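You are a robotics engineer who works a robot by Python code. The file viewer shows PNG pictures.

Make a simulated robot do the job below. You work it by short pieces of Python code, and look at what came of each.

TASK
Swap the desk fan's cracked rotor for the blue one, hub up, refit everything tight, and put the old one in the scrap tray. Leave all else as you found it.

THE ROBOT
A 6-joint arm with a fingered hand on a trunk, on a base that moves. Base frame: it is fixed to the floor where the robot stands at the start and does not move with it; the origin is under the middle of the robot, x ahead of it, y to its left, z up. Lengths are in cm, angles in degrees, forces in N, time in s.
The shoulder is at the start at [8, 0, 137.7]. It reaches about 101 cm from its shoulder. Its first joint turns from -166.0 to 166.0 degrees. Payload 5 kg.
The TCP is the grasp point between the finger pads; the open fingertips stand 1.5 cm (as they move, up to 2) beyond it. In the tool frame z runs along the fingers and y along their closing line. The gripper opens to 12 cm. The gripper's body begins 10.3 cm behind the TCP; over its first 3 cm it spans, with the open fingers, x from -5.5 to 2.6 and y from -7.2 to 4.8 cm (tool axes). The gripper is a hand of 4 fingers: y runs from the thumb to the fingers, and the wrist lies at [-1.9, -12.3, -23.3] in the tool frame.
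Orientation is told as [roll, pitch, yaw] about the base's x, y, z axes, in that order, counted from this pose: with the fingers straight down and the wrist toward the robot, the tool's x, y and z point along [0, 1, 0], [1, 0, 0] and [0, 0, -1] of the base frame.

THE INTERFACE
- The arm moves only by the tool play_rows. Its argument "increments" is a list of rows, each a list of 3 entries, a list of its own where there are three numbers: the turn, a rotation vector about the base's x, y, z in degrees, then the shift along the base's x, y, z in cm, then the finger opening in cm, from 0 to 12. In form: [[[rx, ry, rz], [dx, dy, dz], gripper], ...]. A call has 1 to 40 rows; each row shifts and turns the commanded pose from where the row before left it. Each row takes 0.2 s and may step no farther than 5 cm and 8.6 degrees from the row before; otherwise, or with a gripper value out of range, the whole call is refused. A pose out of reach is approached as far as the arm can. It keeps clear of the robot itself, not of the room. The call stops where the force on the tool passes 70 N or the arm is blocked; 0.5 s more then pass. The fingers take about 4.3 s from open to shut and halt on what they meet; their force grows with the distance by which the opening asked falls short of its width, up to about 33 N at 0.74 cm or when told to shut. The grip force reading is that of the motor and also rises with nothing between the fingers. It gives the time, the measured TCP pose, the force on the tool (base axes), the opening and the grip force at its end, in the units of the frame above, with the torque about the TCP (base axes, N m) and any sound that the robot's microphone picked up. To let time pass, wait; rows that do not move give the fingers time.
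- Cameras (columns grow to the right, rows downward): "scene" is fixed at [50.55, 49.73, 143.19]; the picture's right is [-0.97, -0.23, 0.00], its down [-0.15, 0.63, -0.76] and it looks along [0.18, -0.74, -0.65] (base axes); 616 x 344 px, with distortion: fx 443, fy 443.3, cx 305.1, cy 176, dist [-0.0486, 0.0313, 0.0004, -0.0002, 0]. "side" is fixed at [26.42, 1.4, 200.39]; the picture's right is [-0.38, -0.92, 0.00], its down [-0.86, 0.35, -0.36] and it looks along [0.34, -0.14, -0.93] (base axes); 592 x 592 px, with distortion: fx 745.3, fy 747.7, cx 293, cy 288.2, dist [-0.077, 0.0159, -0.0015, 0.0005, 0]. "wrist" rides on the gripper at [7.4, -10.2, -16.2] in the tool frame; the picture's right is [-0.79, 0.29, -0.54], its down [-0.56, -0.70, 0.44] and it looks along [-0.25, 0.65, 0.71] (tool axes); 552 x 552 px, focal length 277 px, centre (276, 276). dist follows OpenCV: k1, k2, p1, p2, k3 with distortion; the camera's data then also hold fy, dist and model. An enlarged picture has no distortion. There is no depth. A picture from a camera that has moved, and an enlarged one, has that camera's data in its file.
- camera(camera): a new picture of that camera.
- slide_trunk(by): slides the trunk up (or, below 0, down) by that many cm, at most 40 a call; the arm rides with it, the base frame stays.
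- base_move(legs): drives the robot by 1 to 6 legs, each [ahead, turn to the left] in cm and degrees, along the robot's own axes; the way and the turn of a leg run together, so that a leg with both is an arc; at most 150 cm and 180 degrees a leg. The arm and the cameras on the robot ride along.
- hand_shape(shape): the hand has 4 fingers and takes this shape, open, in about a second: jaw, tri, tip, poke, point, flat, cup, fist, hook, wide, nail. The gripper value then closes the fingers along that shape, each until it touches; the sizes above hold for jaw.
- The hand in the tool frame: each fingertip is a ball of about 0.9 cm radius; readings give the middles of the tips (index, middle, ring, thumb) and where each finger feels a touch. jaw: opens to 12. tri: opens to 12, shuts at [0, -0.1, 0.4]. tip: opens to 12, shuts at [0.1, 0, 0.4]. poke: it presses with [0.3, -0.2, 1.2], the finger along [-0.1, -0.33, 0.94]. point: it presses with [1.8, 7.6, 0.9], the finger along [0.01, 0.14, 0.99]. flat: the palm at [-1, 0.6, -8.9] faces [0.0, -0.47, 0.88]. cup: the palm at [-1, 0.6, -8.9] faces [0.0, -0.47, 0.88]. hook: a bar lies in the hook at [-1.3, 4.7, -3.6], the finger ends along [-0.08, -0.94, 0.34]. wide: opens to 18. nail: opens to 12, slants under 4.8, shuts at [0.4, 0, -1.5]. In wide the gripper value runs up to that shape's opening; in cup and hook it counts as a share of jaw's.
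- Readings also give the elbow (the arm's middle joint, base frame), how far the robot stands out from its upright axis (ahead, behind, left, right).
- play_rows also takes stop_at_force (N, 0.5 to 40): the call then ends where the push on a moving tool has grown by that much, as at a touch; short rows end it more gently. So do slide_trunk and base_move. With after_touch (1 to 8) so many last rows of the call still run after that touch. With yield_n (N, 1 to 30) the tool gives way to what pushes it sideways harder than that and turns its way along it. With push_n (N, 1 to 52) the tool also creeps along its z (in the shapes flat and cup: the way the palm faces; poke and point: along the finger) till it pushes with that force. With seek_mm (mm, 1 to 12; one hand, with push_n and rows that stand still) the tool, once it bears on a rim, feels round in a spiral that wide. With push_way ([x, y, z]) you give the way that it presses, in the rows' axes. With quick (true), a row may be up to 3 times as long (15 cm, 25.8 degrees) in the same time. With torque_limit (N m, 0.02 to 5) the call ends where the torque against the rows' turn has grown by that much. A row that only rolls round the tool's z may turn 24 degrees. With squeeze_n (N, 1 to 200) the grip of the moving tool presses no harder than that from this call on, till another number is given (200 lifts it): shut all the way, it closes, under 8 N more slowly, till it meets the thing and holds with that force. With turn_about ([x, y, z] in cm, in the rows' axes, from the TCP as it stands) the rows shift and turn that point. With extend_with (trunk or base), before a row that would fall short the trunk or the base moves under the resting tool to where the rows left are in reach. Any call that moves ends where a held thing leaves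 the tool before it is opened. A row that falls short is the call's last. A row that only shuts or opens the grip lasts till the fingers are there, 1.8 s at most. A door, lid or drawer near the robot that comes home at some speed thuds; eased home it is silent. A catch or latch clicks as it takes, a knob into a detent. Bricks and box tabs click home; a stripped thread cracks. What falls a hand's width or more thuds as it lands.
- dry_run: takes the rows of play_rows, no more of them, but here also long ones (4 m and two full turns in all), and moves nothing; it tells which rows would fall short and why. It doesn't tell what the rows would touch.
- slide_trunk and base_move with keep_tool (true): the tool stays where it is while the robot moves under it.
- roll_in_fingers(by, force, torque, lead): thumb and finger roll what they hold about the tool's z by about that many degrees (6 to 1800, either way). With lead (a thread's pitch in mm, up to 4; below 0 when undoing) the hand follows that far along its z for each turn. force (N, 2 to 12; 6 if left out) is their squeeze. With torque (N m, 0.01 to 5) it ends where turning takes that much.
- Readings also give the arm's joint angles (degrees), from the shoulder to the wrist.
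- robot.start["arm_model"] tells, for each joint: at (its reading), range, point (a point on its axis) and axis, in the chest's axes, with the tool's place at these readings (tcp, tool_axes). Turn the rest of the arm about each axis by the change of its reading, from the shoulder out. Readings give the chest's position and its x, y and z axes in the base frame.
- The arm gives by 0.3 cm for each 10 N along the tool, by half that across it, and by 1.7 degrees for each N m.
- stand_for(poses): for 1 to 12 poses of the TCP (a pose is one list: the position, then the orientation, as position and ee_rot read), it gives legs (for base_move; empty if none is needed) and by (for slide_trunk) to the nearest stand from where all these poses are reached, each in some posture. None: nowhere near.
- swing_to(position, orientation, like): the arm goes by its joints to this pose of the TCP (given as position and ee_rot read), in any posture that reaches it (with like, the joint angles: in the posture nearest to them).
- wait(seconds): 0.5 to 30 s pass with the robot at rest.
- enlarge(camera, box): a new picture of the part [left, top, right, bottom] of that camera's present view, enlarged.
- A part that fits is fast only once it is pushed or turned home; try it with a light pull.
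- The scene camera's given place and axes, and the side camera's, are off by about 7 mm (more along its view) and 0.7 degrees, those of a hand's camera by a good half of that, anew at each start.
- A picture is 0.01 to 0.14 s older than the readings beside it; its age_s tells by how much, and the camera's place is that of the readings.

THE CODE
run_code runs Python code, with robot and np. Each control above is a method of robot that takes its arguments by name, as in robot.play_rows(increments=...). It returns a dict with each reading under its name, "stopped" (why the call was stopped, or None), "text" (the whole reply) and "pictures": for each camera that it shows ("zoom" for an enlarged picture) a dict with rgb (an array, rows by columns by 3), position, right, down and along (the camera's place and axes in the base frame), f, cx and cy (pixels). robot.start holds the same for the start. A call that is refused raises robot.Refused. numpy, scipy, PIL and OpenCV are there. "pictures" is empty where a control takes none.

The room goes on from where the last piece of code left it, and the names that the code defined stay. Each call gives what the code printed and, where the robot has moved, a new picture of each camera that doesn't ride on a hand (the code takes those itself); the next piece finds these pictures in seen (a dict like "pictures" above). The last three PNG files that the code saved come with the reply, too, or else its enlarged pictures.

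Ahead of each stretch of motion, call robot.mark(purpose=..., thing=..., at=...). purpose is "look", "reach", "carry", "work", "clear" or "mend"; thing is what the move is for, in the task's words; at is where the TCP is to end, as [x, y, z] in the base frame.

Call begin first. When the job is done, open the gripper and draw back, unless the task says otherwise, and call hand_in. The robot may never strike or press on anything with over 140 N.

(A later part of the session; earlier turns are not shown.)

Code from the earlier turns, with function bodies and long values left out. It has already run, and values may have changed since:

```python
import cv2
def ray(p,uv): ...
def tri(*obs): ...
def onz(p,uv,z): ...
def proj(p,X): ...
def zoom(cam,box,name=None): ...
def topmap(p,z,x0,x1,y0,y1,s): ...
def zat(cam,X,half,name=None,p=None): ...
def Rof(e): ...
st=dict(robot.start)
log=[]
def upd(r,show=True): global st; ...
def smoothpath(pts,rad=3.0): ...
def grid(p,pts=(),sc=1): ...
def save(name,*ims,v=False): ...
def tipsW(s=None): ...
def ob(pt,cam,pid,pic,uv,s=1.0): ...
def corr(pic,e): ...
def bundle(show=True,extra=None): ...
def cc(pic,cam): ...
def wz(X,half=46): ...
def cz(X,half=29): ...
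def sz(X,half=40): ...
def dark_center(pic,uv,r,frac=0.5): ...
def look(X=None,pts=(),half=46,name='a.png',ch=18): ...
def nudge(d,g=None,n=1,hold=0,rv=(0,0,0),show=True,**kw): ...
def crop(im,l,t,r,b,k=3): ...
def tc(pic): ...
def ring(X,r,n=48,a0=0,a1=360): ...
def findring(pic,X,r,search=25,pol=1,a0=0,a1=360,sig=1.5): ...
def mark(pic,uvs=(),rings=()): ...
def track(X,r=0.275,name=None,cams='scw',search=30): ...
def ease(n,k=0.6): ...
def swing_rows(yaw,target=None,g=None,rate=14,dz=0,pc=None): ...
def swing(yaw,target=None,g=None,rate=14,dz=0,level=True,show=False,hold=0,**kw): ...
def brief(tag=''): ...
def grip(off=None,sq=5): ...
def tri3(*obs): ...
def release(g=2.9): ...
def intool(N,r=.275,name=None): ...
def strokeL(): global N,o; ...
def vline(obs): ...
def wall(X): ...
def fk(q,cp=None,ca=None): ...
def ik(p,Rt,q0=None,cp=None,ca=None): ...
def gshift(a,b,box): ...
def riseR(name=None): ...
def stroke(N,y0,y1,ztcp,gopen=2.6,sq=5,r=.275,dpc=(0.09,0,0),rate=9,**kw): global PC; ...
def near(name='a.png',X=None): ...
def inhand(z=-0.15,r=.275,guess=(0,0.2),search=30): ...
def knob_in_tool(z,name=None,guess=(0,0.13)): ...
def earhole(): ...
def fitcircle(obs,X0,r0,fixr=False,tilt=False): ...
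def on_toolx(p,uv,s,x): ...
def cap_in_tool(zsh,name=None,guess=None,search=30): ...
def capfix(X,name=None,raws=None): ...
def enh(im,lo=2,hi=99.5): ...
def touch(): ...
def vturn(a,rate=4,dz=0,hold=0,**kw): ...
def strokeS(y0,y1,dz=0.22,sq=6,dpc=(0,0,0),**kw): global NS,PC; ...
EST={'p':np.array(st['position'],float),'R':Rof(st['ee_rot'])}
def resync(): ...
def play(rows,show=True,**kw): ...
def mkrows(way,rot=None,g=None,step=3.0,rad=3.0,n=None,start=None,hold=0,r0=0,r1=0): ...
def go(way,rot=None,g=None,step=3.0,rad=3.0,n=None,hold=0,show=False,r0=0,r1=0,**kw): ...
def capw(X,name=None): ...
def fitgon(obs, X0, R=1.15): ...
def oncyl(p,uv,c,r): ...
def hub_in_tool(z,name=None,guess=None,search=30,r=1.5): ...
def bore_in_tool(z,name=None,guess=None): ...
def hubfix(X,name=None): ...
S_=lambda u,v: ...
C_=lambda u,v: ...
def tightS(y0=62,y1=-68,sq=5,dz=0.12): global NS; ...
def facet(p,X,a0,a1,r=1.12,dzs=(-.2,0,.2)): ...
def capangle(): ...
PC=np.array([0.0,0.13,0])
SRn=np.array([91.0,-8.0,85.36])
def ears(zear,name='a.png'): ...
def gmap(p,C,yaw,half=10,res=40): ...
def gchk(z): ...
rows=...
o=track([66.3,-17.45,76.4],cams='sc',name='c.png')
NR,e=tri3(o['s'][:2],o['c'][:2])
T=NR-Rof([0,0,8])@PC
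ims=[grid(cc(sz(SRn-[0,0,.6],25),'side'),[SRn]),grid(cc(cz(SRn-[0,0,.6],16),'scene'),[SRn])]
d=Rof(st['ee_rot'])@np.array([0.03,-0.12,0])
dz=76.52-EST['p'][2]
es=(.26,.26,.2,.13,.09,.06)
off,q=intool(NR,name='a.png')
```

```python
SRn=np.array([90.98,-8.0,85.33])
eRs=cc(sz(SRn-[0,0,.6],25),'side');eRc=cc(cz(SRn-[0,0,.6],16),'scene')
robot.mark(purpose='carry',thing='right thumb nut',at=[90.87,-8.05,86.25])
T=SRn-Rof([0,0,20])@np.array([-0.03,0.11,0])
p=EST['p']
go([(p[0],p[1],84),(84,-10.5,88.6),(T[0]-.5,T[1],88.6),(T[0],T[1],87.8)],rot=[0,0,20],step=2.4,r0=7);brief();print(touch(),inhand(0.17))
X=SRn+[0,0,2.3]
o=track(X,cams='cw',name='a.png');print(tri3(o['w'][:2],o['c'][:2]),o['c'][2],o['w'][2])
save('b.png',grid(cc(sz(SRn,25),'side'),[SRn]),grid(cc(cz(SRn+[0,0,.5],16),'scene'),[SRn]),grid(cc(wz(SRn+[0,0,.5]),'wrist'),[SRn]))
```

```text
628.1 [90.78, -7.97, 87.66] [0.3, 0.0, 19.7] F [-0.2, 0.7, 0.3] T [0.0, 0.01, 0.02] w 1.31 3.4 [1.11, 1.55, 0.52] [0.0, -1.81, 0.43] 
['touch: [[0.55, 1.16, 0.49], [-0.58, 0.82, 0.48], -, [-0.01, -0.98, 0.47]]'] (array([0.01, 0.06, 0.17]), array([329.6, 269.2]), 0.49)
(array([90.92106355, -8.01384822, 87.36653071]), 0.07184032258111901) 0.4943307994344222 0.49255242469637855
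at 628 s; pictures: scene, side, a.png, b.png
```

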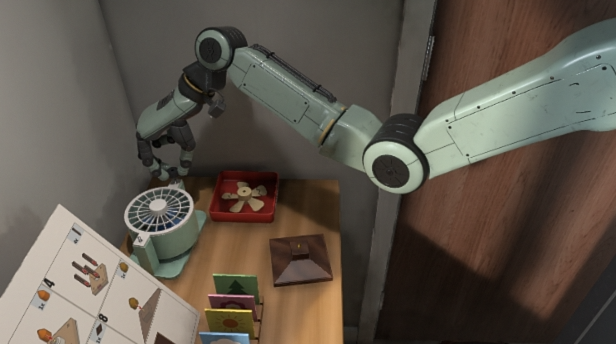

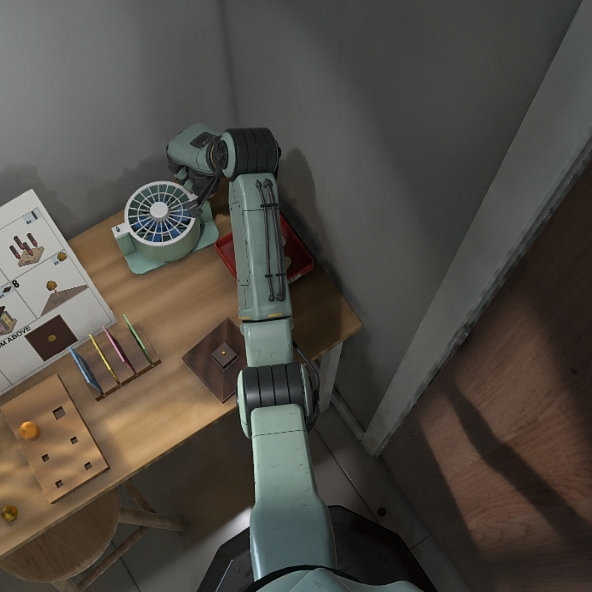

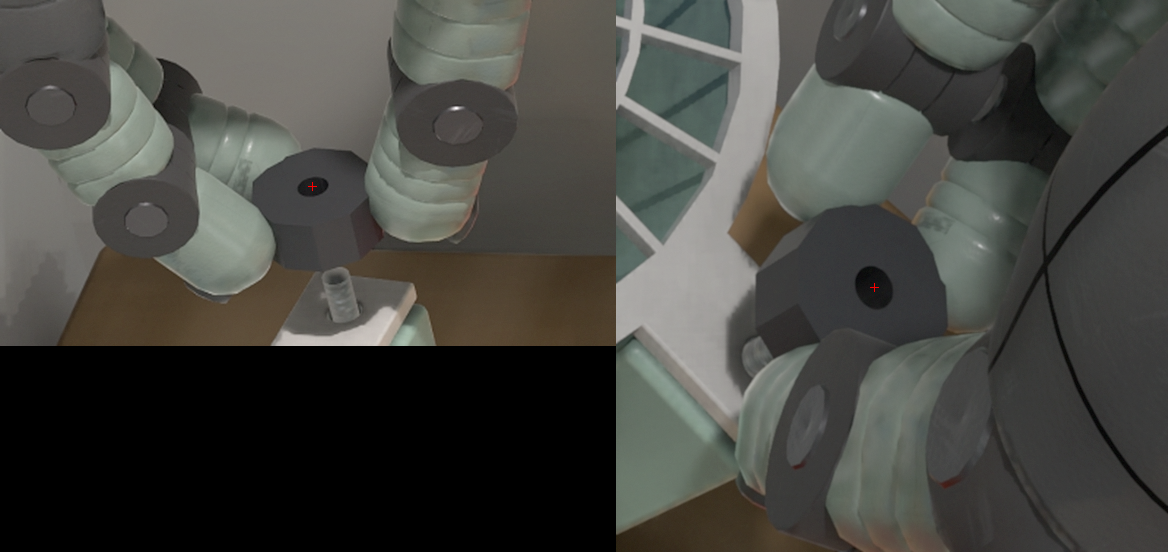

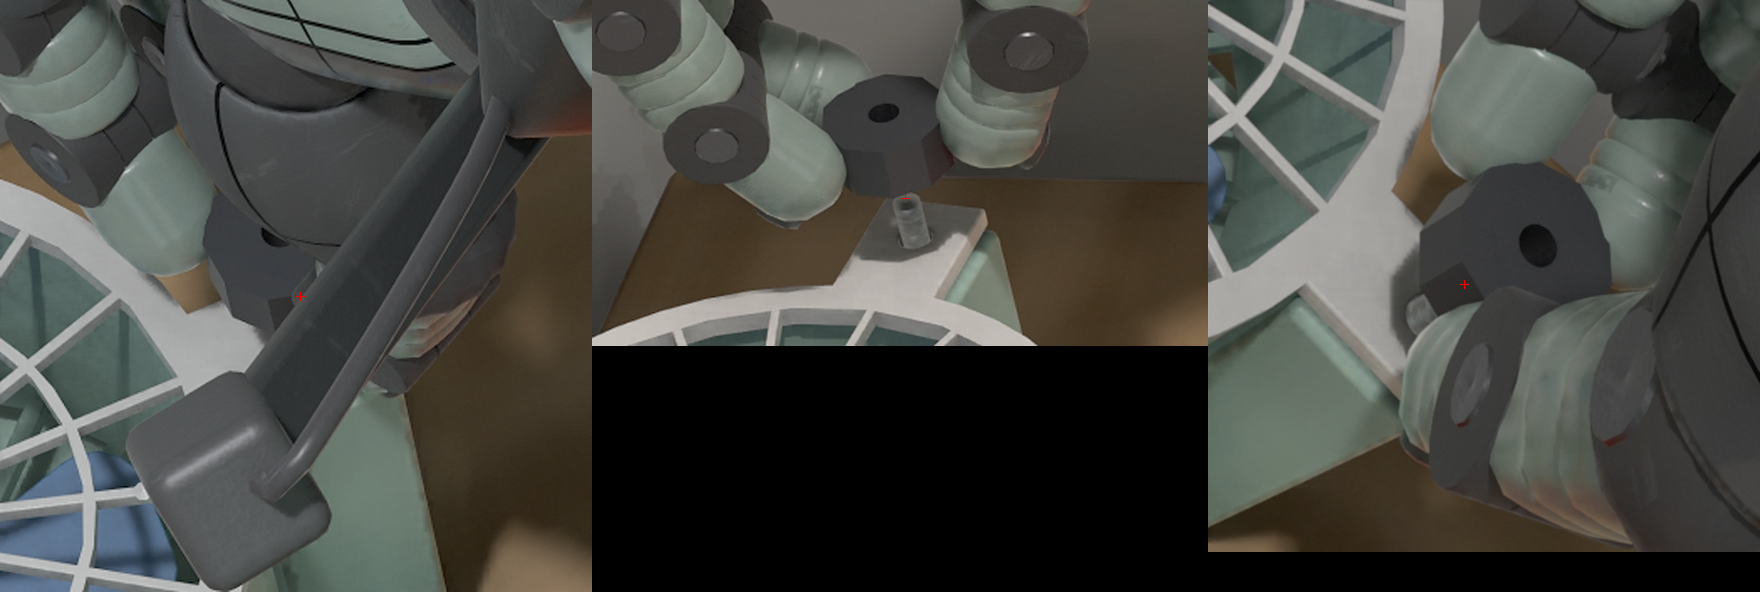

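```python
X=np.array([90.92,-8.01,87.0])
ps=cc(sz(X,25),'side');pc_=cc(cz(X,16),'scene');pw=cc(wz(X),'wrist')
def big(p,X,h=100,k=4,gam=.45):
    u,v=np.round(proj(p,X)).astype(int);im=(255*np.clip(p['rgb']/160.,0,1)**gam).astype(np.uint8)
    im=np.pad(im,((h,h),(h,h),(0,0)))
    out=cv2.resize(im[v:v+2*h,u:u+2*h],None,fx=k,fy=k,interpolation=cv2.INTER_CUBIC)
    lab=cv2.cvtColor(out,cv2.COLOR_RGB2LAB);lab[...,0]=cv2.createCLAHE(3.0,(2,2)).apply(lab[...,0]);out=cv2.cvtColor(lab,cv2.COLOR_LAB2RGB)
    q=dict(p);q['rgb']=out;q['f']=p['f']*k;q['cx']=(p['cx']-(u-h)+.5)*k-.5;q['cy']=(p['cy']-(v-h)+.5)*k-.5
    if 'fy' in q: q['fy']=p['fy']*k
    return q
bs,bc,bw=big(ps,X),big(pc_,X),big(pw,X,110)
save('a.png',bs['rgb']);save('b.png',bc['rgb']);save('c.png',bw['rgb'])
```

```text
at 628 s; pictures: a.png, b.png, c.png
```

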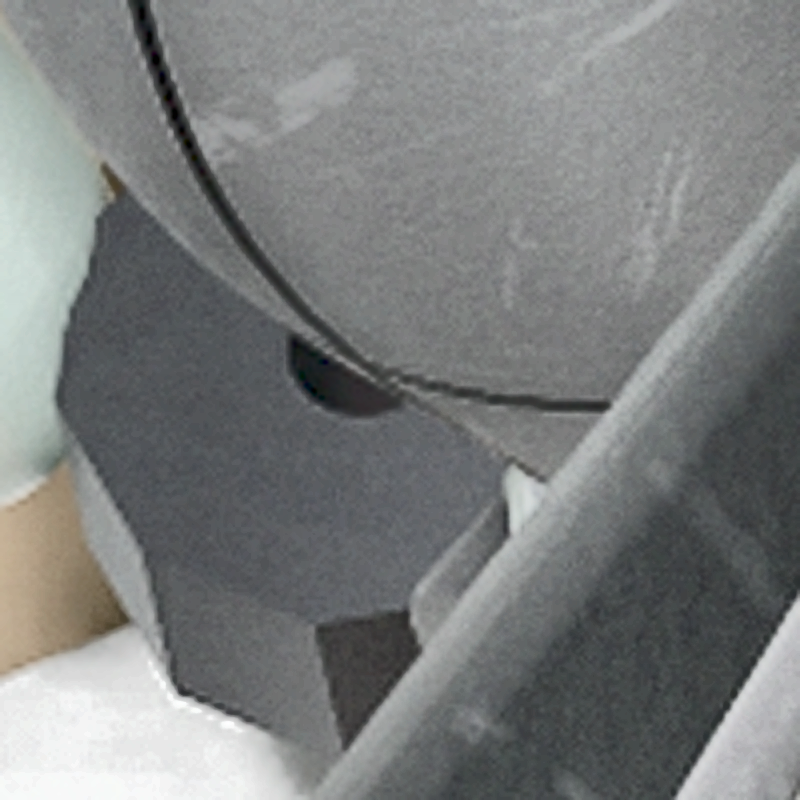

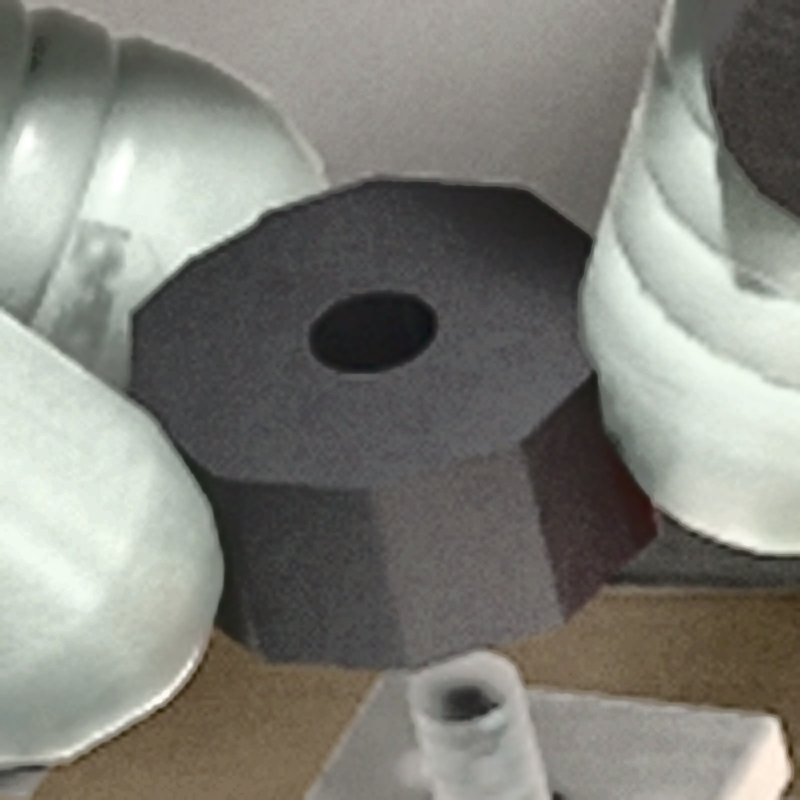

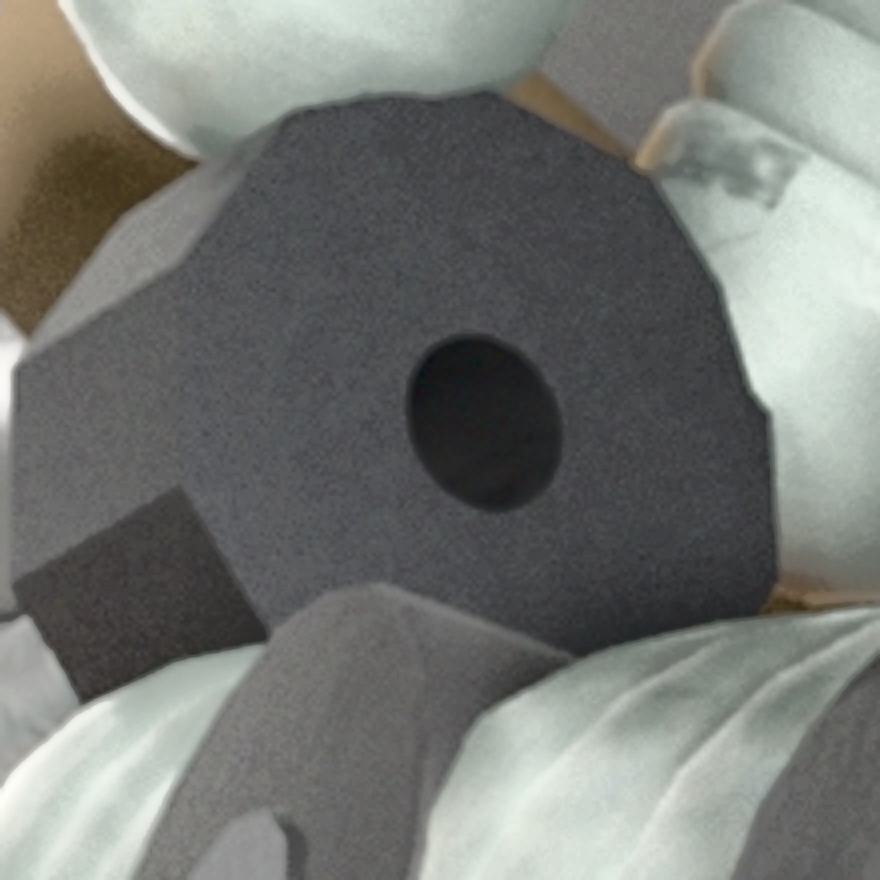

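```python
Rn=1.14
obs=[(bs,(360,349),0,0),(bs,(55,395),Rn,0),(bs,(315,626),Rn,0),(bs,(178,694),Rn,-1.1),(bs,(143,556),Rn,0),
(bc,(373,332),0,0),(bc,(378,176),Rn,0),(bc,(527,187),Rn,0),(bc,(131,316),Rn,0),(bc,(370,489),Rn,0),(bc,(522,443),Rn,0),(bc,(220,478),Rn,0),(bc,(563,620),Rn,-1.1),(bc,(268,660),Rn,-1.1),(bc,(412,668),Rn,-1.1),(bc,(660,527),Rn,-1.1)]
P,axn,fa,res=fitgon([(p,np.array(u),r,h) for p,u,r,h in obs],[90.92,-8.0,87.4]);print(P,axn,fa,res,'bottom',P-1.5*axn)
obw=[(bw,(485,423),0,0),(bw,(181,486),Rn,0),(bw,(178,268),Rn,0),(bw,(290,115),Rn,0),(bw,(492,91),Rn,0),(bw,(778,580),Rn,0),(bw,(14,367),Rn,-1.1),(bw,(12,582),Rn,-1.1),(bw,(124,214),Rn,-1.1)]
print(fitgon([(p,np.array(u),r,h) for p,u,r,h in obw],[90.92,-8.0,87.4]))
b1,b2=big(eRs,SRn-[0,0,.6],60,6,1.0),big(eRc,SRn-[0,0,.6],60,6,1.0)
ims=[]
for b in (b1,b2):
    im=b['rgb'].copy()
    c=proj(b,SRn-[0,0,.25]);r=.25*b['f']/np.linalg.norm(SRn-b['position'])
    cv2.circle(im,tuple(np.round(c).astype(int)),int(round(r)),(255,0,0),1)
    for u,v in proj(b,ring([SRn[0],SRn[1],84.3],.25,36)).T: cv2.circle(im,(int(round(u)),int(round(v))),1,(0,255,0),-1)
    ims.append(im)
save('a.png',*ims)
```

```text
[90.892 -7.915 87.515] [-0.016  0.005  1.   ] 7.3 6.9 bottom [90.916  -7.9225 86.015 ]
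(array([90.771, -8.003, 87.435]), array([-0.03 , -0.011,  0.999]), np.float64(6.8), np.float64(13.7))
at 628 s; pictures: a.png
```

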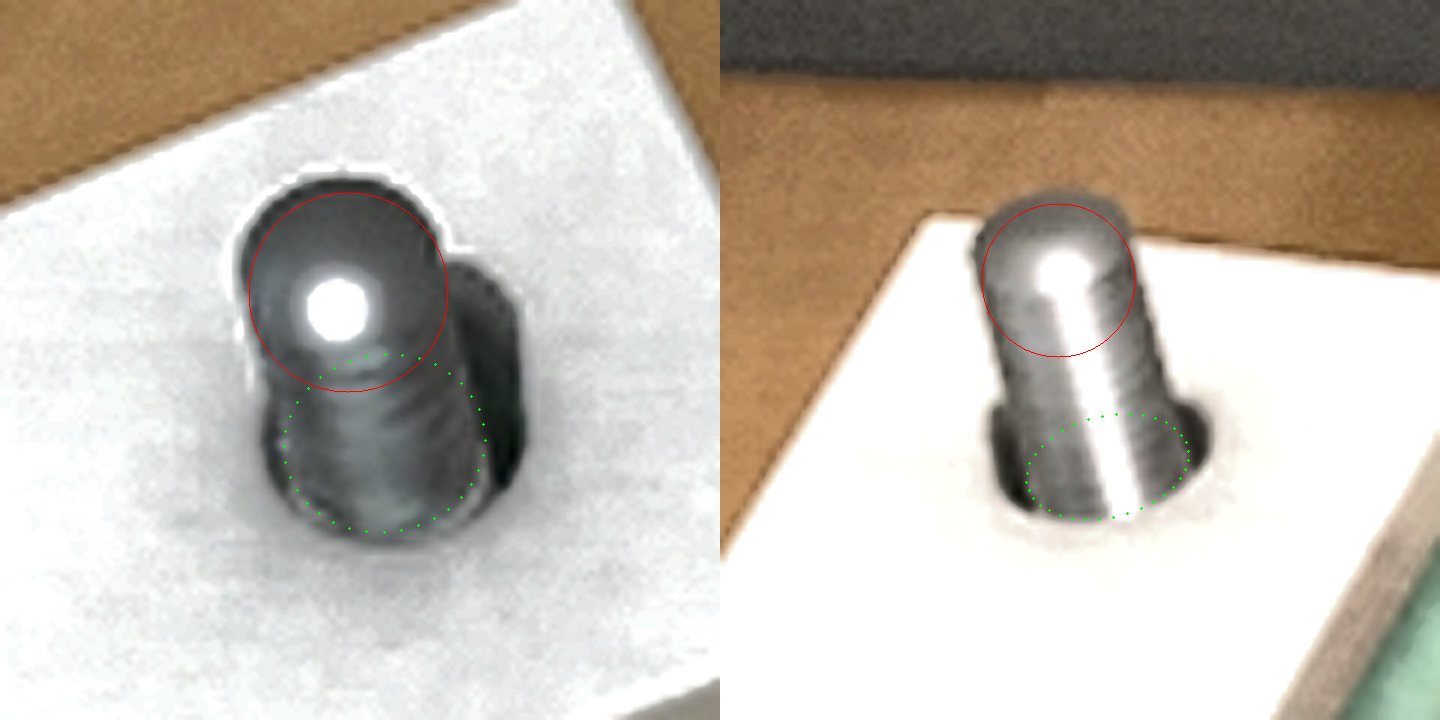

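```python
SRn=np.array([90.985,-7.995,85.4])
def tmatch(p0,X0,p1,h):
    u,v=proj(p0,X0);iu,iv=int(round(u)),int(round(v))
    f=lambda p:np.log(cv2.GaussianBlur(p['rgb'].astype(np.float32).mean(2),(0,0),1)+6)
    r=cv2.matchTemplate(f(p1),f(p0)[iv-h[1]:iv+h[1]+1,iu-h[0]:iu+h[0]+1],cv2.TM_CCOEFF_NORMED)
    y,x=np.unravel_index(r.argmax(),r.shape);sub=lambda a,b,c:0.5*(a-c)/(a-2*b+c)
    return np.array([x+sub(*r[y,x-1:x+2])+h[0]+u-iu,y+sub(*r[y-1:y+2,x])+h[1]+v-iv]),float(r.max())
def nutnow(Xg):
    a=cc(sz(Xg,25),'side');b=cc(cz(Xg,16),'scene')
    u1,q1=tmatch(REF[0],REF[2],a,(70,70));u2,q2=tmatch(REF[1],REF[2],b,(55,35))
    X,e=tri3((a,u1),(b,u2));save('a.png',mark(a,[u1]),mark(b,[u2]));print('nut',X.round(3),round(e,3),round(q1,2),round(q2,2));return X
REF=(ps,pc_,P)
play([[[0,0,0],[0.04,-0.04,-0.3],0.],[[0,0,0],[0.03,-0.03,-0.2],0.]],False,stop_at_force=1.8);brief()
X=nutnow(P-[0,0,.5]);print('err',(X-1.5*axn-SRn).round(3))
```

```text
629.0 [90.9, -8.06, 87.27] [0.3, 0.0, 19.7] F [-0.8, -0.2, 0.6] T [0.0, 0.02, 0.02] w 1.3 3.1 [1.11, 1.55, 0.52] [0.0, -1.81, 0.43] 
nut [90.909 -8.011 87.073] 0.012 0.93 1.0
err [-0.052 -0.023  0.173]
at 629 s; pictures: scene, side, a.png
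```

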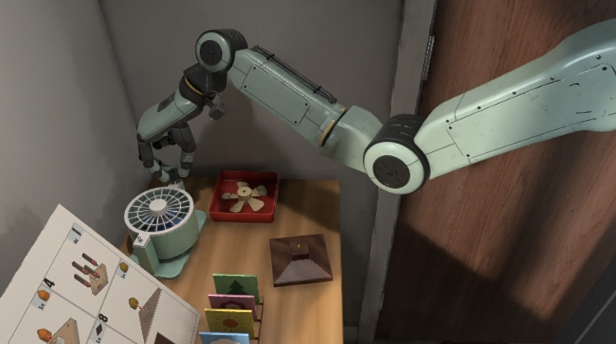

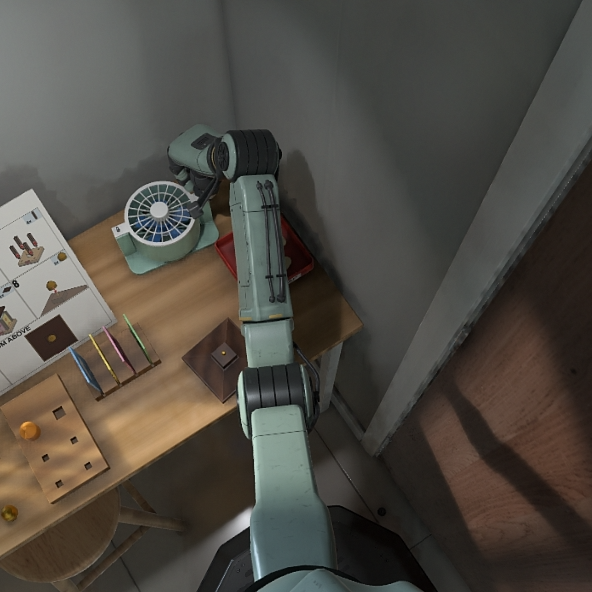

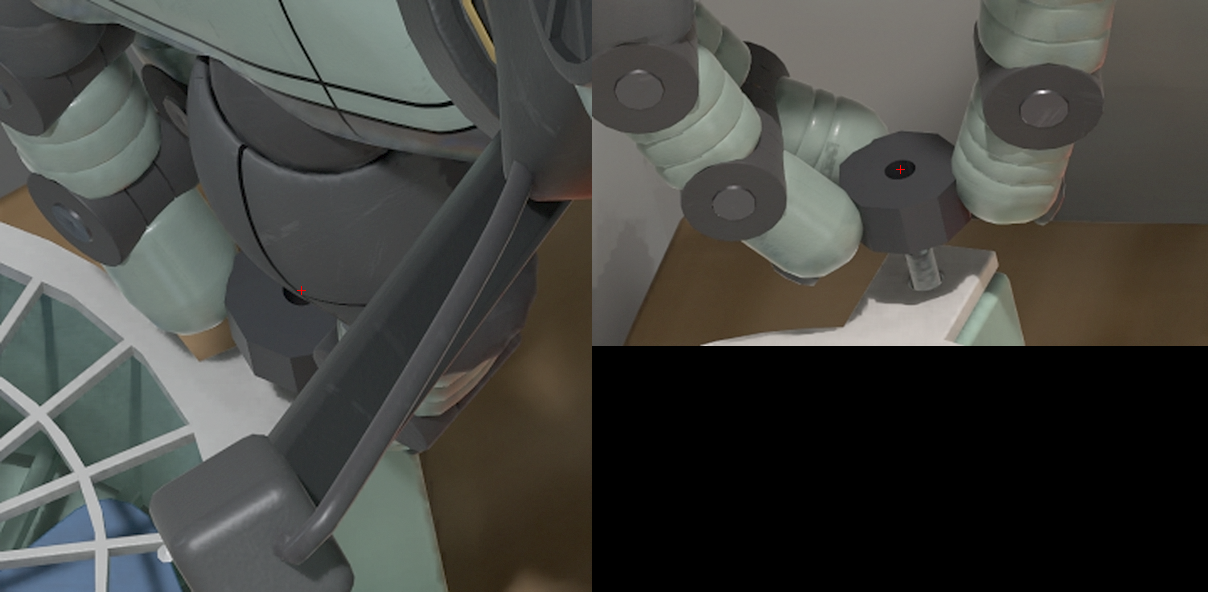

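```python
play([[[0,0,0],[0.05,0.02,-0.1],0.]]+[[[0,0,0],[0,0,-0.12],0.]]*7+[[[0,0,0],[0,0,-0.08],0.]]*2,False,stop_at_force=1.8);brief();print(touch(),inhand(0.17))
X=nutnow(SRn+[0,0,.7])
```

```text
631.5 [90.9, -8.0, 86.29] [0.3, 0.0, 19.7] F [-0.9, 0.8, -1.4] T [0.0, 0.0, -0.01] w 1.29 3.8 [1.23, 1.56, 0.51] [0.0, -1.81, 0.43] stopped in row 10: the force on the tool changed by as much as was asked; the commanded pose now lies on the row's line, as far along as the tool got
['touch: [[0.56, 1.14, 0.56], [-0.61, 0.8, 0.39], -, [0.03, -1.01, 0.39]]'] (array([0.05, 0.05, 0.17]), array([327.4, 268.7]), 0.45)
nut [90.942 -7.998 86.066] 0.018 0.82 0.99
at 631 s; pictures: scene, side, a.png
```

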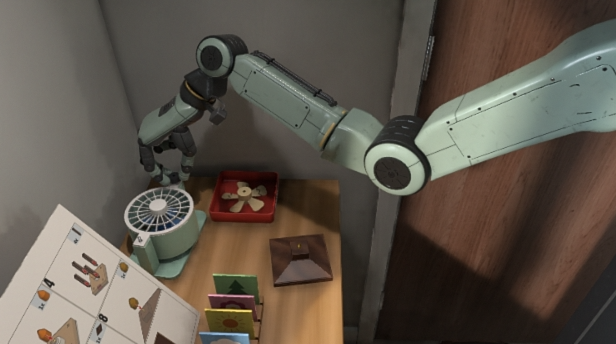

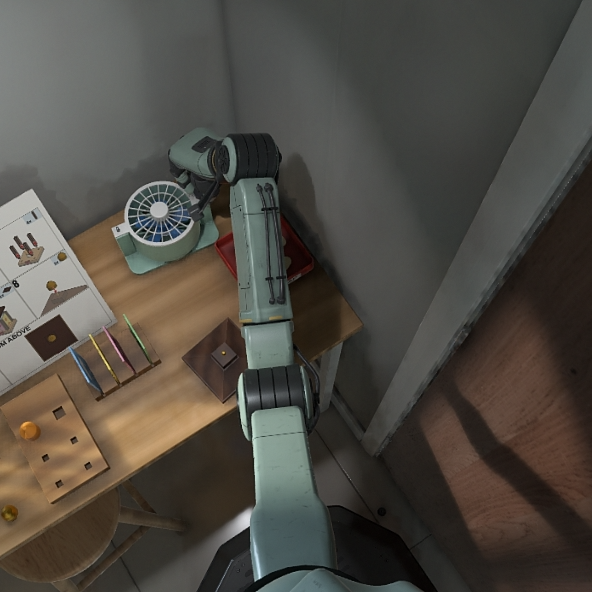

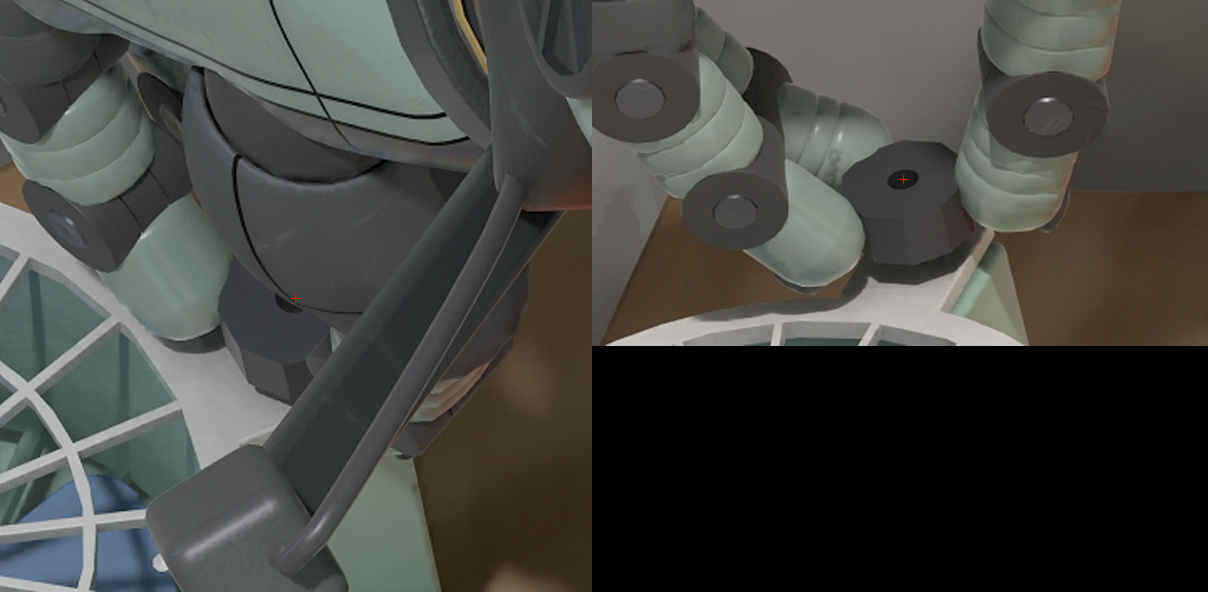

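```python
robot.mark(purpose='work',thing='right thumb nut',at=[90.9,-8.0,86.1])
PC=np.array([0.06,0.09,0])
swing(-70,rate=9,dz=-0.04,level=False,yield_n=1.5,squeeze_n=4);brief();print(touch(),inhand(0.17))
PC=np.array([0,0.13,0])
o=track(SRn+[0,0,.65],name='a.png');print([ (k,round(o[k][2],2)) for k in o],tri3(o['s'][:2],o['c'][:2]))
```

```text
634.0 [90.76, -8.0, 86.23] [0.5, 0.3, -69.6] F [-1.0, 0.2, -2.1] T [0.02, 0.02, 0.03] w 1.56 4.0 [1.23, 1.56, 0.51] [0.01, -1.88, 0.28] 
['touch: [[0.53, 0.92, 0.52], [-0.73, 0.7, 0.56], -, [-0.01, -1.0, 0.29]]'] (array([0.  , 0.02, 0.17]), array([329.4, 272.2]), 0.26)
[('s', 0.2), ('c', 0.23), ('w', 0.26)] (array([90.27923363, -7.71030558, 87.15538921]), 0.13113619327939627)
at 634 s; pictures: scene, side, a.png
```

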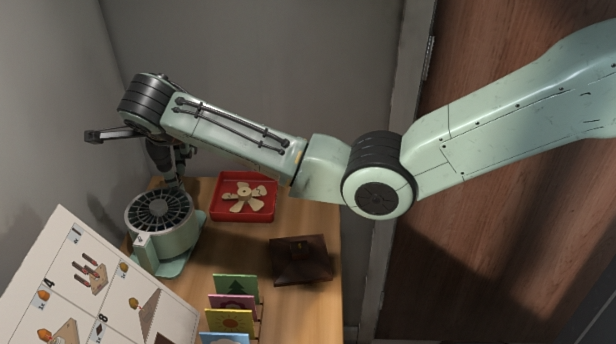

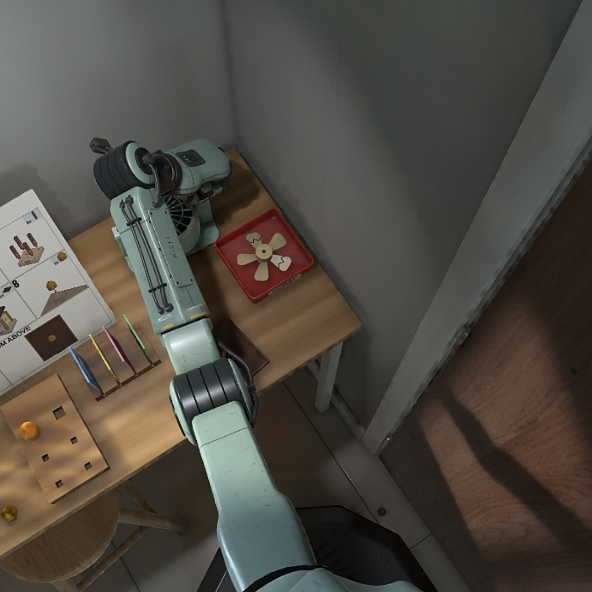

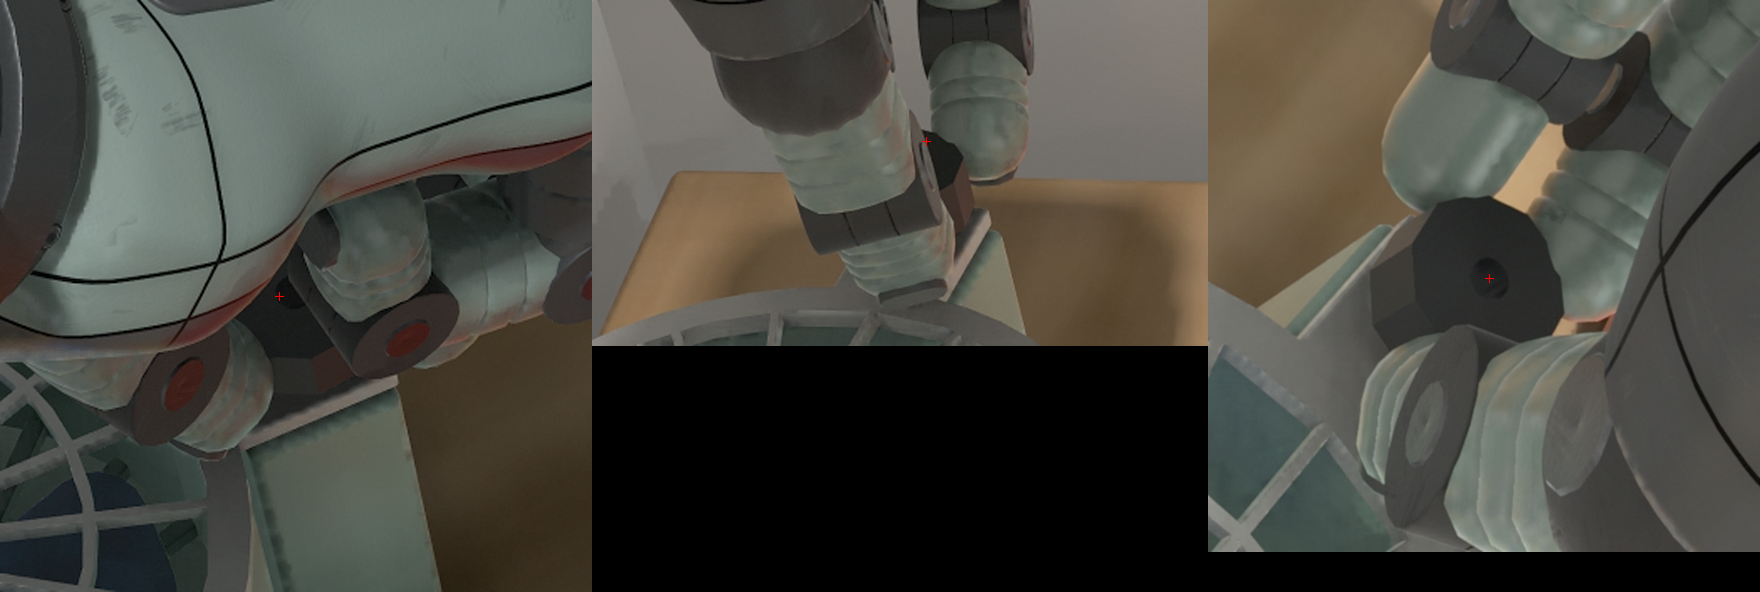

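```python
for i,l in enumerate(log):
    t=l['text']
    if 'roll' in t.lower() :
        print(i,[x for x in t.split('\n') if x.startswith(('t:','position','ee_rot','shape','ft_force','width')) or 'roll' in x.lower()],l['stopped'])
for i,l in enumerate(log):
    if l['t']<275 and i>3: print(i,l['t'],l['position'],l['ee_rot'][2],l['ft_force'],l['wrist_torque'][2],l['width'],l['shape'],(l['stopped'] or '')[:50])
```

```text
6 ['t: 62.8', 'position: [89.12, 7.03, 86.27]', 'ee_rot: [-0.2, -0.1, 11.1]', 'ft_force: [-0.1, -0.4, -0.3]', 'width: 2.67', 'shape: tip', 'fingers rolled: -360.0'] None
8 ['t: 129.8', 'position: [88.84, 7.19, 86.2]', 'ee_rot: [-0.5, 0.6, 60.7]', 'ft_force: [0.9, -0.4, -0.7]', 'width: 2.56', 'shape: tip', 'fingers rolled: -530.0'] None
4 10.1 [89.18, 7.09, 85.66] 11.0 [-0.2, -0.5, -0.3] 0.01 2.99 tip 
5 11.0 [89.39, 6.94, 85.77] 11.0 [1.0, -0.1, 0.7] 0.0 2.0 tip 
6 62.8 [89.12, 7.03, 86.27] 11.1 [-0.1, -0.4, -0.3] -0.03 2.67 tip 
7 63.4 [88.96, 6.98, 85.75] 11.1 [0.0, -0.3, -0.5] 0.02 2.63 tip 
8 129.8 [88.84, 7.19, 86.2] 60.7 [0.9, -0.4, -0.7] -0.02 2.56 tip 
9 131.9 [89.18, 6.82, 85.99] -33.0 [0.0, -0.1, -0.1] 0.02 2.95 tip 
10 132.8 [89.07, 6.93, 85.9] -32.9 [-0.7, -0.6, -0.7] -0.05 1.88 tip 
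11 135.8 [88.99, 7.1, 85.98] 64.9 [-0.3, 0.3, -0.2] 0.0 1.68 tip 
12 137.4 [88.99, 7.07, 86.0] 64.9 [-0.1, -0.8, 0.1] 0.01 2.68 tip 
13 139.6 [88.89, 6.83, 85.96] -33.1 [-0.6, 0.3, 2.1] 0.01 2.68 tip 
14 140.5 [88.95, 6.93, 85.78] -33.1 [0.0, 0.1, 2.1] 0.02 1.67 tip 
15 143.2 [89.06, 7.04, 85.95] 65.4 [2.2, 0.8, -0.1] -0.04 1.61 tip 
16 144.9 [89.0, 7.1, 86.11] 65.1 [0.4, -0.5, 0.3] -0.01 3.05 tip 
17 146.9 [89.03, 6.75, 85.96] -33.0 [0.1, 0.5, 0.4] -0.01 3.09 tip 
18 147.8 [89.2, 6.8, 85.97] -32.8 [0.7, 1.0, 1.4] 0.02 2.0 tip 
19 150.4 [89.19, 7.13, 85.89] 65.1 [1.6, 1.5, 3.3] -0.01 1.29 tip 
20 151.9 [89.03, 7.02, 85.88] 65.0 [0.5, 0.0, 1.1] 0.03 3.64 tip 
21 154.0 [88.96, 6.85, 86.03] -33.3 [-0.4, 1.4, -0.8] 0.0 2.96 tip 
22 154.9 [88.86, 7.02, 86.15] -33.2 [-0.5, 0.4, 0.2] -0.03 1.73 tip 
23 157.5 [88.95, 7.09, 86.13] 65.2 [2.1, 1.9, 2.6] 0.0 1.62 tip 
24 158.4 [88.95, 7.07, 86.26] 65.2 [3.3, 1.2, -0.4] 0.0 1.61 tip 
25 159.1 [88.99, 7.06, 86.22] 65.2 [0.6, -0.5, 0.5] 0.0 1.61 tip 
26 160.7 [88.94, 7.11, 87.94] 65.2 [-0.3, 0.1, -0.6] 0.01 1.61 tip 
27 163.8 [65.71, -11.65, 81.41] 6.8 [0.3, -0.7, -0.4] 0.01 0.45 tip stopped in row 14: the held thing left the tool; t
28 166.2 [65.69, -11.68, 80.34] 6.8 [-0.8, 0.3, -0.2] 0.01 0.0 tip 
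29 167.9 [74.95, -10.08, 89.87] -15.3 [0.1, -0.1, 0.2] -0.01 4.13 tip 
30 168.8 [74.93, -10.08, 89.85] -15.2 [-0.4, 0.2, 0.1] 0.01 11.2 tri 
31 172.1 [92.34, -8.24, 88.63] -71.8 [-0.1, -0.2, 0.1] 0.01 3.27 tri 
32 173.3 [92.29, -8.13, 85.9] -71.8 [-0.3, 0.1, 2.0] -0.02 3.24 tri 
33 174.2 [92.16, -8.03, 85.94] -71.8 [0.8, -1.5, 4.2] 0.04 1.55 tri 
34 175.5 [92.09, -8.07, 85.98] -71.6 [3.3, -0.3, 1.1] 0.03 1.36 tri 
35 176.0 [92.07, -8.09, 85.98] -69.1 [2.6, 1.6, -0.4] -0.02 1.36 tri 
36 176.5 [92.09, -8.1, 85.98] -66.1 [1.1, 0.2, 0.8] -0.02 1.36 tri 
37 176.9 [92.08, -8.11, 85.98] -63.0 [2.1, -0.1, -0.4] -0.02 1.36 tri 
38 177.5 [92.28, -8.16, 85.95] -60.0 [-1.7, -1.6, -0.5] 0.02 1.31 tri 
39 179.9 [92.33, -8.31, 85.9] 25.3 [1.2, 1.0, -0.8] -0.03 1.43 tri 
40 181.1 [92.18, -8.37, 86.04] 25.1 [-0.6, -0.2, 0.8] 0.0 2.5 tri 
41 183.2 [92.26, -8.11, 85.91] -71.6 [0.3, -0.4, 0.2] -0.04 2.6 tri 
42 184.0 [91.99, -8.17, 86.03] -71.6 [0.4, -0.4, 0.3] 0.01 1.29 tri 
43 186.6 [92.3, -8.46, 85.96] 24.8 [2.0, 0.9, 0.0] -0.04 1.35 tri 
44 188.1 [92.09, -8.47, 85.94] 24.6 [0.0, -0.1, -0.3] -0.04 2.8 tri 
45 190.3 [92.41, -8.1, 85.99] -72.0 [0.6, 0.1, 0.3] -0.01 2.6 tri 
46 191.2 [92.24, -8.02, 85.99] -71.7 [0.7, -0.7, 0.4] 0.01 1.46 tri 
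47 193.8 [92.19, -8.4, 85.92] 24.9 [2.5, -1.1, 0.5] -0.02 1.35 tri 
48 195.3 [92.01, -8.34, 85.99] 24.8 [0.9, -0.3, 0.0] -0.01 2.66 tri 
49 197.3 [92.45, -8.12, 86.1] -72.0 [0.3, -0.3, 0.2] 0.02 2.58 tri 
50 198.2 [92.24, -8.26, 86.09] -71.9 [-0.1, -0.2, 2.8] -0.01 1.29 tri 
51 200.8 [92.43, -8.42, 85.91] 24.6 [2.5, 0.5, 0.4] -0.02 1.3 tri 
52 202.3 [92.34, -8.51, 85.81] 24.9 [0.1, -0.3, -0.3] 0.02 2.68 tri 
53 204.4 [92.09, -8.15, 86.11] -71.9 [0.4, 0.1, 0.3] 0.01 2.61 tri 
54 205.3 [92.09, -8.13, 86.25] -71.9 [0.8, -1.2, 1.0] 0.0 1.4 tri 
55 208.0 [92.04, -8.28, 86.16] 24.8 [3.2, -1.0, -0.2] 0.0 1.38 tri 
56 209.4 [92.03, -8.25, 86.19] 24.7 [-0.6, 0.5, 0.1] -0.01 2.6 tri 
57 211.6 [92.2, -8.13, 86.09] -71.7 [-1.1, 0.5, 0.5] -0.04 2.6 tri 
58 212.5 [92.01, -8.05, 85.97] -71.5 [-0.5, 1.3, -0.5] 0.01 1.6 tri 
59 215.2 [92.09, -8.31, 86.01] 24.8 [3.7, -1.8, 0.5] -0.02 1.64 tri 
60 216.7 [92.07, -8.31, 86.02] 24.8 [1.1, 0.2, -0.5] 0.02 2.56 tri 
61 218.9 [92.16, -8.17, 86.19] -72.0 [0.3, -0.2, 0.4] 0.0 2.57 tri 
62 220.2 [92.17, -8.19, 86.15] -72.0 [-0.3, 0.3, 0.5] -0.05 1.42 tri 
63 222.9 [92.25, -8.32, 86.23] 25.2 [1.1, 2.2, -0.4] -0.02 1.42 tri 
64 224.4 [92.27, -8.45, 86.16] 24.9 [-0.1, -0.1, 0.5] 0.04 2.59 tri 
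65 226.6 [92.25, -8.27, 86.04] -72.2 [-0.5, -0.6, -0.5] 0.01 2.62 tri 
66 227.6 [92.13, -8.15, 86.17] -72.0 [0.0, 0.3, 0.2] 0.02 1.4 tri 
67 230.2 [92.15, -8.42, 86.13] 25.1 [3.7, -0.6, 0.9] 0.02 1.57 tri 
68 231.7 [92.06, -8.5, 86.02] 24.8 [-0.3, -0.1, 0.2] -0.03 2.67 tri 
69 233.8 [92.33, -8.16, 86.13] -72.0 [-0.2, 0.7, -0.1] 0.0 2.66 tri 
70 234.7 [91.93, -8.07, 85.99] -71.8 [-0.1, -1.4, -0.6] 0.0 1.47 tri 
71 237.4 [92.18, -8.44, 86.15] 24.9 [2.2, -3.3, -0.4] -0.02 1.53 tri 
72 238.9 [92.21, -8.39, 86.1] 24.8 [0.4, -0.3, 0.3] -0.02 2.58 tri 
73 241.0 [92.0, -8.12, 86.04] -71.7 [-0.4, -0.8, 0.0] -0.02 2.59 tri 
74 242.3 [91.99, -8.1, 86.11] -71.6 [0.3, 1.4, -0.2] -0.02 1.49 tri 
75 245.0 [92.03, -8.34, 86.02] 24.6 [2.5, -1.3, 0.9] -0.04 1.5 tri 
76 246.5 [92.11, -8.34, 86.06] 24.5 [-0.4, -1.4, 1.1] 0.01 2.59 tri 
77 248.6 [92.24, -7.98, 86.02] -72.1 [-0.5, 0.0, 0.2] -0.03 2.66 tri 
78 249.4 [92.03, -8.07, 86.32] -71.8 [-0.4, -1.7, 1.2] 0.04 1.33 tri 
79 252.0 [92.22, -8.44, 86.18] 25.2 [1.5, -0.9, 0.9] -0.04 1.52 tri 
80 253.5 [92.13, -8.18, 86.09] 25.1 [-0.5, 0.3, -1.0] -0.01 2.69 tri 
81 255.7 [91.97, -8.47, 86.13] -71.9 [0.0, -0.4, 0.6] -0.01 2.68 tri 
82 256.5 [92.21, -8.17, 86.04] -71.7 [0.6, -0.2, 0.7] 0.01 1.37 tri 
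83 259.2 [92.2, -8.28, 86.23] 24.8 [-1.3, 1.6, 1.0] 0.0 1.54 tri 
84 260.7 [92.23, -8.29, 86.23] 24.7 [0.1, 0.0, -0.3] 0.0 2.41 tri 
85 261.4 [92.06, -8.19, 85.89] 20.0 [0.1, -0.1, 0.3] 0.02 2.41 tri 
86 262.7 [92.08, -8.21, 85.91] 20.0 [0.6, 0.6, 0.3] 0.01 1.44 tri 
87 263.5 [92.09, -8.28, 86.4] 20.0 [-0.3, 0.6, 0.8] -0.01 1.43 tri 
88 264.5 [92.11, -8.27, 87.29] 20.0 [-0.1, -0.3, 0.0] 0.03 1.45 tri 
89 267.0 [77.35, -15.43, 81.1] 8.0 [-0.2, -0.6, 0.1] -0.01 1.33 tri 
90 269.3 [66.32, -17.43, 76.77] 8.1 [-0.4, 0.1, -0.5] -0.04 1.33 tri 
91 271.1 [66.18, -17.47, 76.54] 8.1 [0.0, 0.1, -0.6] 0.0 1.33 tri stopped in row 7: the force on the tool changed by
92 272.6 [66.18, -17.48, 76.52] 8.1 [-0.6, 0.1, -0.1] 0.01 2.88 tri 
93 274.5 [73.97, -11.95, 88.89] 10.5 [0.0, 0.2, 0.7] 0.03 4.01 tri
at 634 s; pictures: none, as the robot has not moved
```

```python
def fanshift(ref,Xf):
    b=cc(cz(ref[1],16),'scene');u,q=tmatch(ref[0],Xf,b,(60,14));return onz(b,u,Xf[2])-Xf,q,b
def nut_h(S,ref,Xf,name=None):
    sh,q,b=fanshift(ref,Xf);uv,qq=findring(b,[S[0]+sh[0],S[1]+sh[1],85.95],.275,20)
    o,d=ray(b,uv);t=((S[:2]+sh[:2]-o[:2])@d[:2])/(d[:2]@d[:2]);X=o+t*d
    return X,sh,q,qq,mark(b,[uv])
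FREF=(eRc,np.array([90.98,-8.0,84.73]));XF=onz(eRc,(290,275),84.3)
def cw(S,y0,y1,ztcp,ref,Xf,ims,sq=4,rate=9,gopen=2.7,dpc=(0.06,-0.03,0),**kw):
    global PC
    release(gopen);swing(y0,[S[0],S[1],ztcp],g=gopen,rate=13);assert not st['stopped']
    X,sh,q,qq,im=nut_h(S,ref,Xf);ims.append(im[40:260,200:420])
    off,q2=intool(np.array([S[0],S[1],np.clip(X[2],85.8,86.06)]));assert q2>0.18 and np.abs(off[:2]-PC[:2]).max()<0.5,(off,q2)
    grip(off,sq);assert not st['stopped'];z0=st['position'][2];f0=st['ft_force']
    P_=PC;PC=PC+dpc
    try: swing(y1,rate=rate,dz=-0.02,level=False,yield_n=1.5,**kw)
    finally: PC=P_
    brief('nut z %.3f fan shift %s q %.2f %.2f off %s z0 %s f0 %s\n  '%(X[2],sh[:2].round(2),q,qq,off,z0,f0))
IM=[];TOT=89.3
for i in range(4):
    cw(SRn,25,-72,86.12-0.02*i,FREF,XF,IM,torque_limit=0.13);TOT+=25-st['ee_rot'][2]
    if st['stopped']: break
print(TOT);save('a.png',*IM)
```

```text
nut z 86.055 fan shift [ 0.05 -0.01] q 0.99 0.49 off [-0.19  0.2   0.07] z0 86.14 f0 [1.2, 1.0, 0.2]
   640.8 [90.95, -7.91, 86.02] [1.0, 0.2, -72.3] F [-1.6, -1.6, 0.1] T [-0.03, -0.01, 0.06] w 1.01 4.0 [1.16, 1.5, 0.46] [-0.08, -1.93, 0.34] 
nut z 86.033 fan shift [ 0.05 -0.01] q 0.99 0.49 off [0.06 0.22 0.09] z0 85.96 f0 [1.1, 0.4, -0.2]
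   647.7 [90.89, -7.73, 85.97] [1.3, 0.8, -71.6] F [0.1, 1.8, 0.8] T [0.06, 0.03, 0.04] w 1.32 2.9 [1.1, 1.62, 0.52] [-0.12, -1.77, 0.35] 
nut z 86.080 fan shift [0.13 0.11] q 0.99 0.48 off [0.02 0.22 0.01] z0 86.04 f0 [1.4, 0.5, 0.0]
   655.4 [90.87, -7.95, 86.07] [0.7, 0.5, -71.8] F [1.0, 1.9, 0.4] T [0.0, 0.01, 0.03] w 1.59 3.5 [1.08, 1.57, 0.47] [-0.03, -1.8, 0.34] 
nut z 86.058 fan shift [0.13 0.11] q 0.99 0.49 off [-0.08  0.09 -0.06] z0 86.01 f0 [0.5, 1.3, 0.0]
   662.8 [90.9, -7.98, 85.99] [1.0, 0.2, -72.0] F [0.5, 0.4, 0.4] T [-0.02, 0.02, -0.01] w 1.31 3.7 [1.21, 1.4, 0.53] [-0.05, -1.81, 0.33] 
477.0
at 663 s; pictures: scene, side, a.png
```

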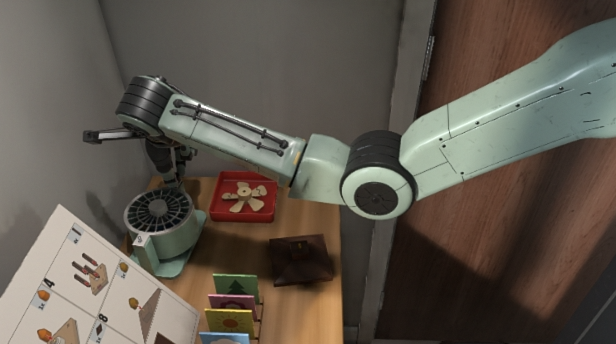

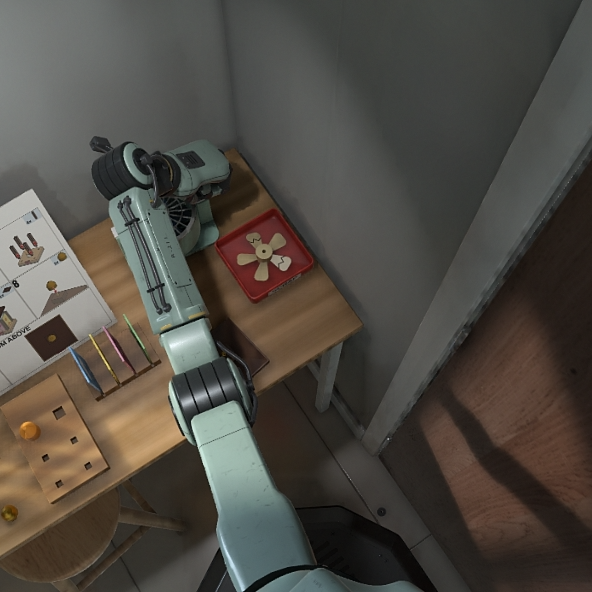

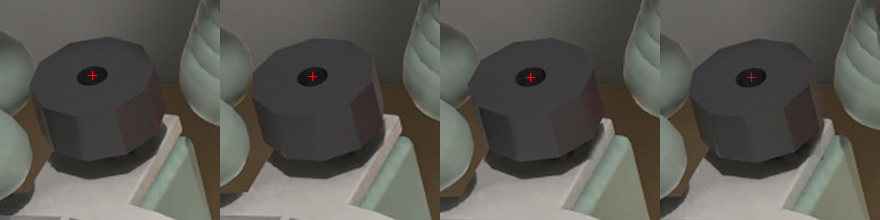

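```python
for i in range(4):
    cw(SRn+[0.03,0.03,0],25,-72,86.07-0.01*i,FREF,XF,IM,torque_limit=0.13);TOT+=25-st['ee_rot'][2]
    if st['stopped']: break
print(TOT);save('a.png',*IM)
```

```text
nut z 86.045 fan shift [0.09 0.1 ] q 0.99 0.48 off [ 0.04 -0.04 -0.27] z0 85.89 f0 [1.3, 0.2, 1.2]
   670.0 [90.79, -7.79, 85.9] [1.1, 0.1, -72.4] F [1.4, 0.5, -0.2] T [0.02, 0.01, 0.0] w 1.49 3.5 [1.11, 1.6, 0.45] [-0.01, -1.87, 0.24] 
nut z 86.019 fan shift [0.07 0.09] q 0.99 0.48 off [0.   0.17 0.21] z0 86.14 f0 [-0.4, 0.5, 0.3]
   677.3 [90.91, -8.03, 86.2] [0.6, 1.0, -71.8] F [0.9, 1.0, 0.1] T [0.01, 0.0, 0.04] w 1.51 2.6 [1.18, 1.45, 0.35] [0.01, -1.92, 0.29] 
nut z 86.001 fan shift [0.07 0.09] q 0.99 0.48 off [ 0.01 -0.17 -0.02] z0 85.99 f0 [1.7, 0.4, 0.4]
   684.6 [90.87, -7.89, 86.04] [1.4, 0.6, -72.3] F [1.3, 1.2, 1.3] T [0.0, -0.05, 0.05] w 1.58 2.8 [1.15, 1.61, 0.48] [0.01, -1.78, 0.29] 
nut z 85.984 fan shift [0.06 0.09] q 0.99 0.47 off [-0.05  0.09 -0.08] z0 85.9 f0 [-0.4, 0.9, 0.4]
   692.1 [90.86, -7.93, 85.99] [1.6, 0.1, -71.6] F [0.3, 1.5, -0.8] T [0.01, 0.05, 0.05] w 1.49 3.4 [1.16, 1.61, 0.48] [0.13, -1.76, 0.39] 
865.0999999999999
at 692 s; pictures: scene, side, a.png
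```

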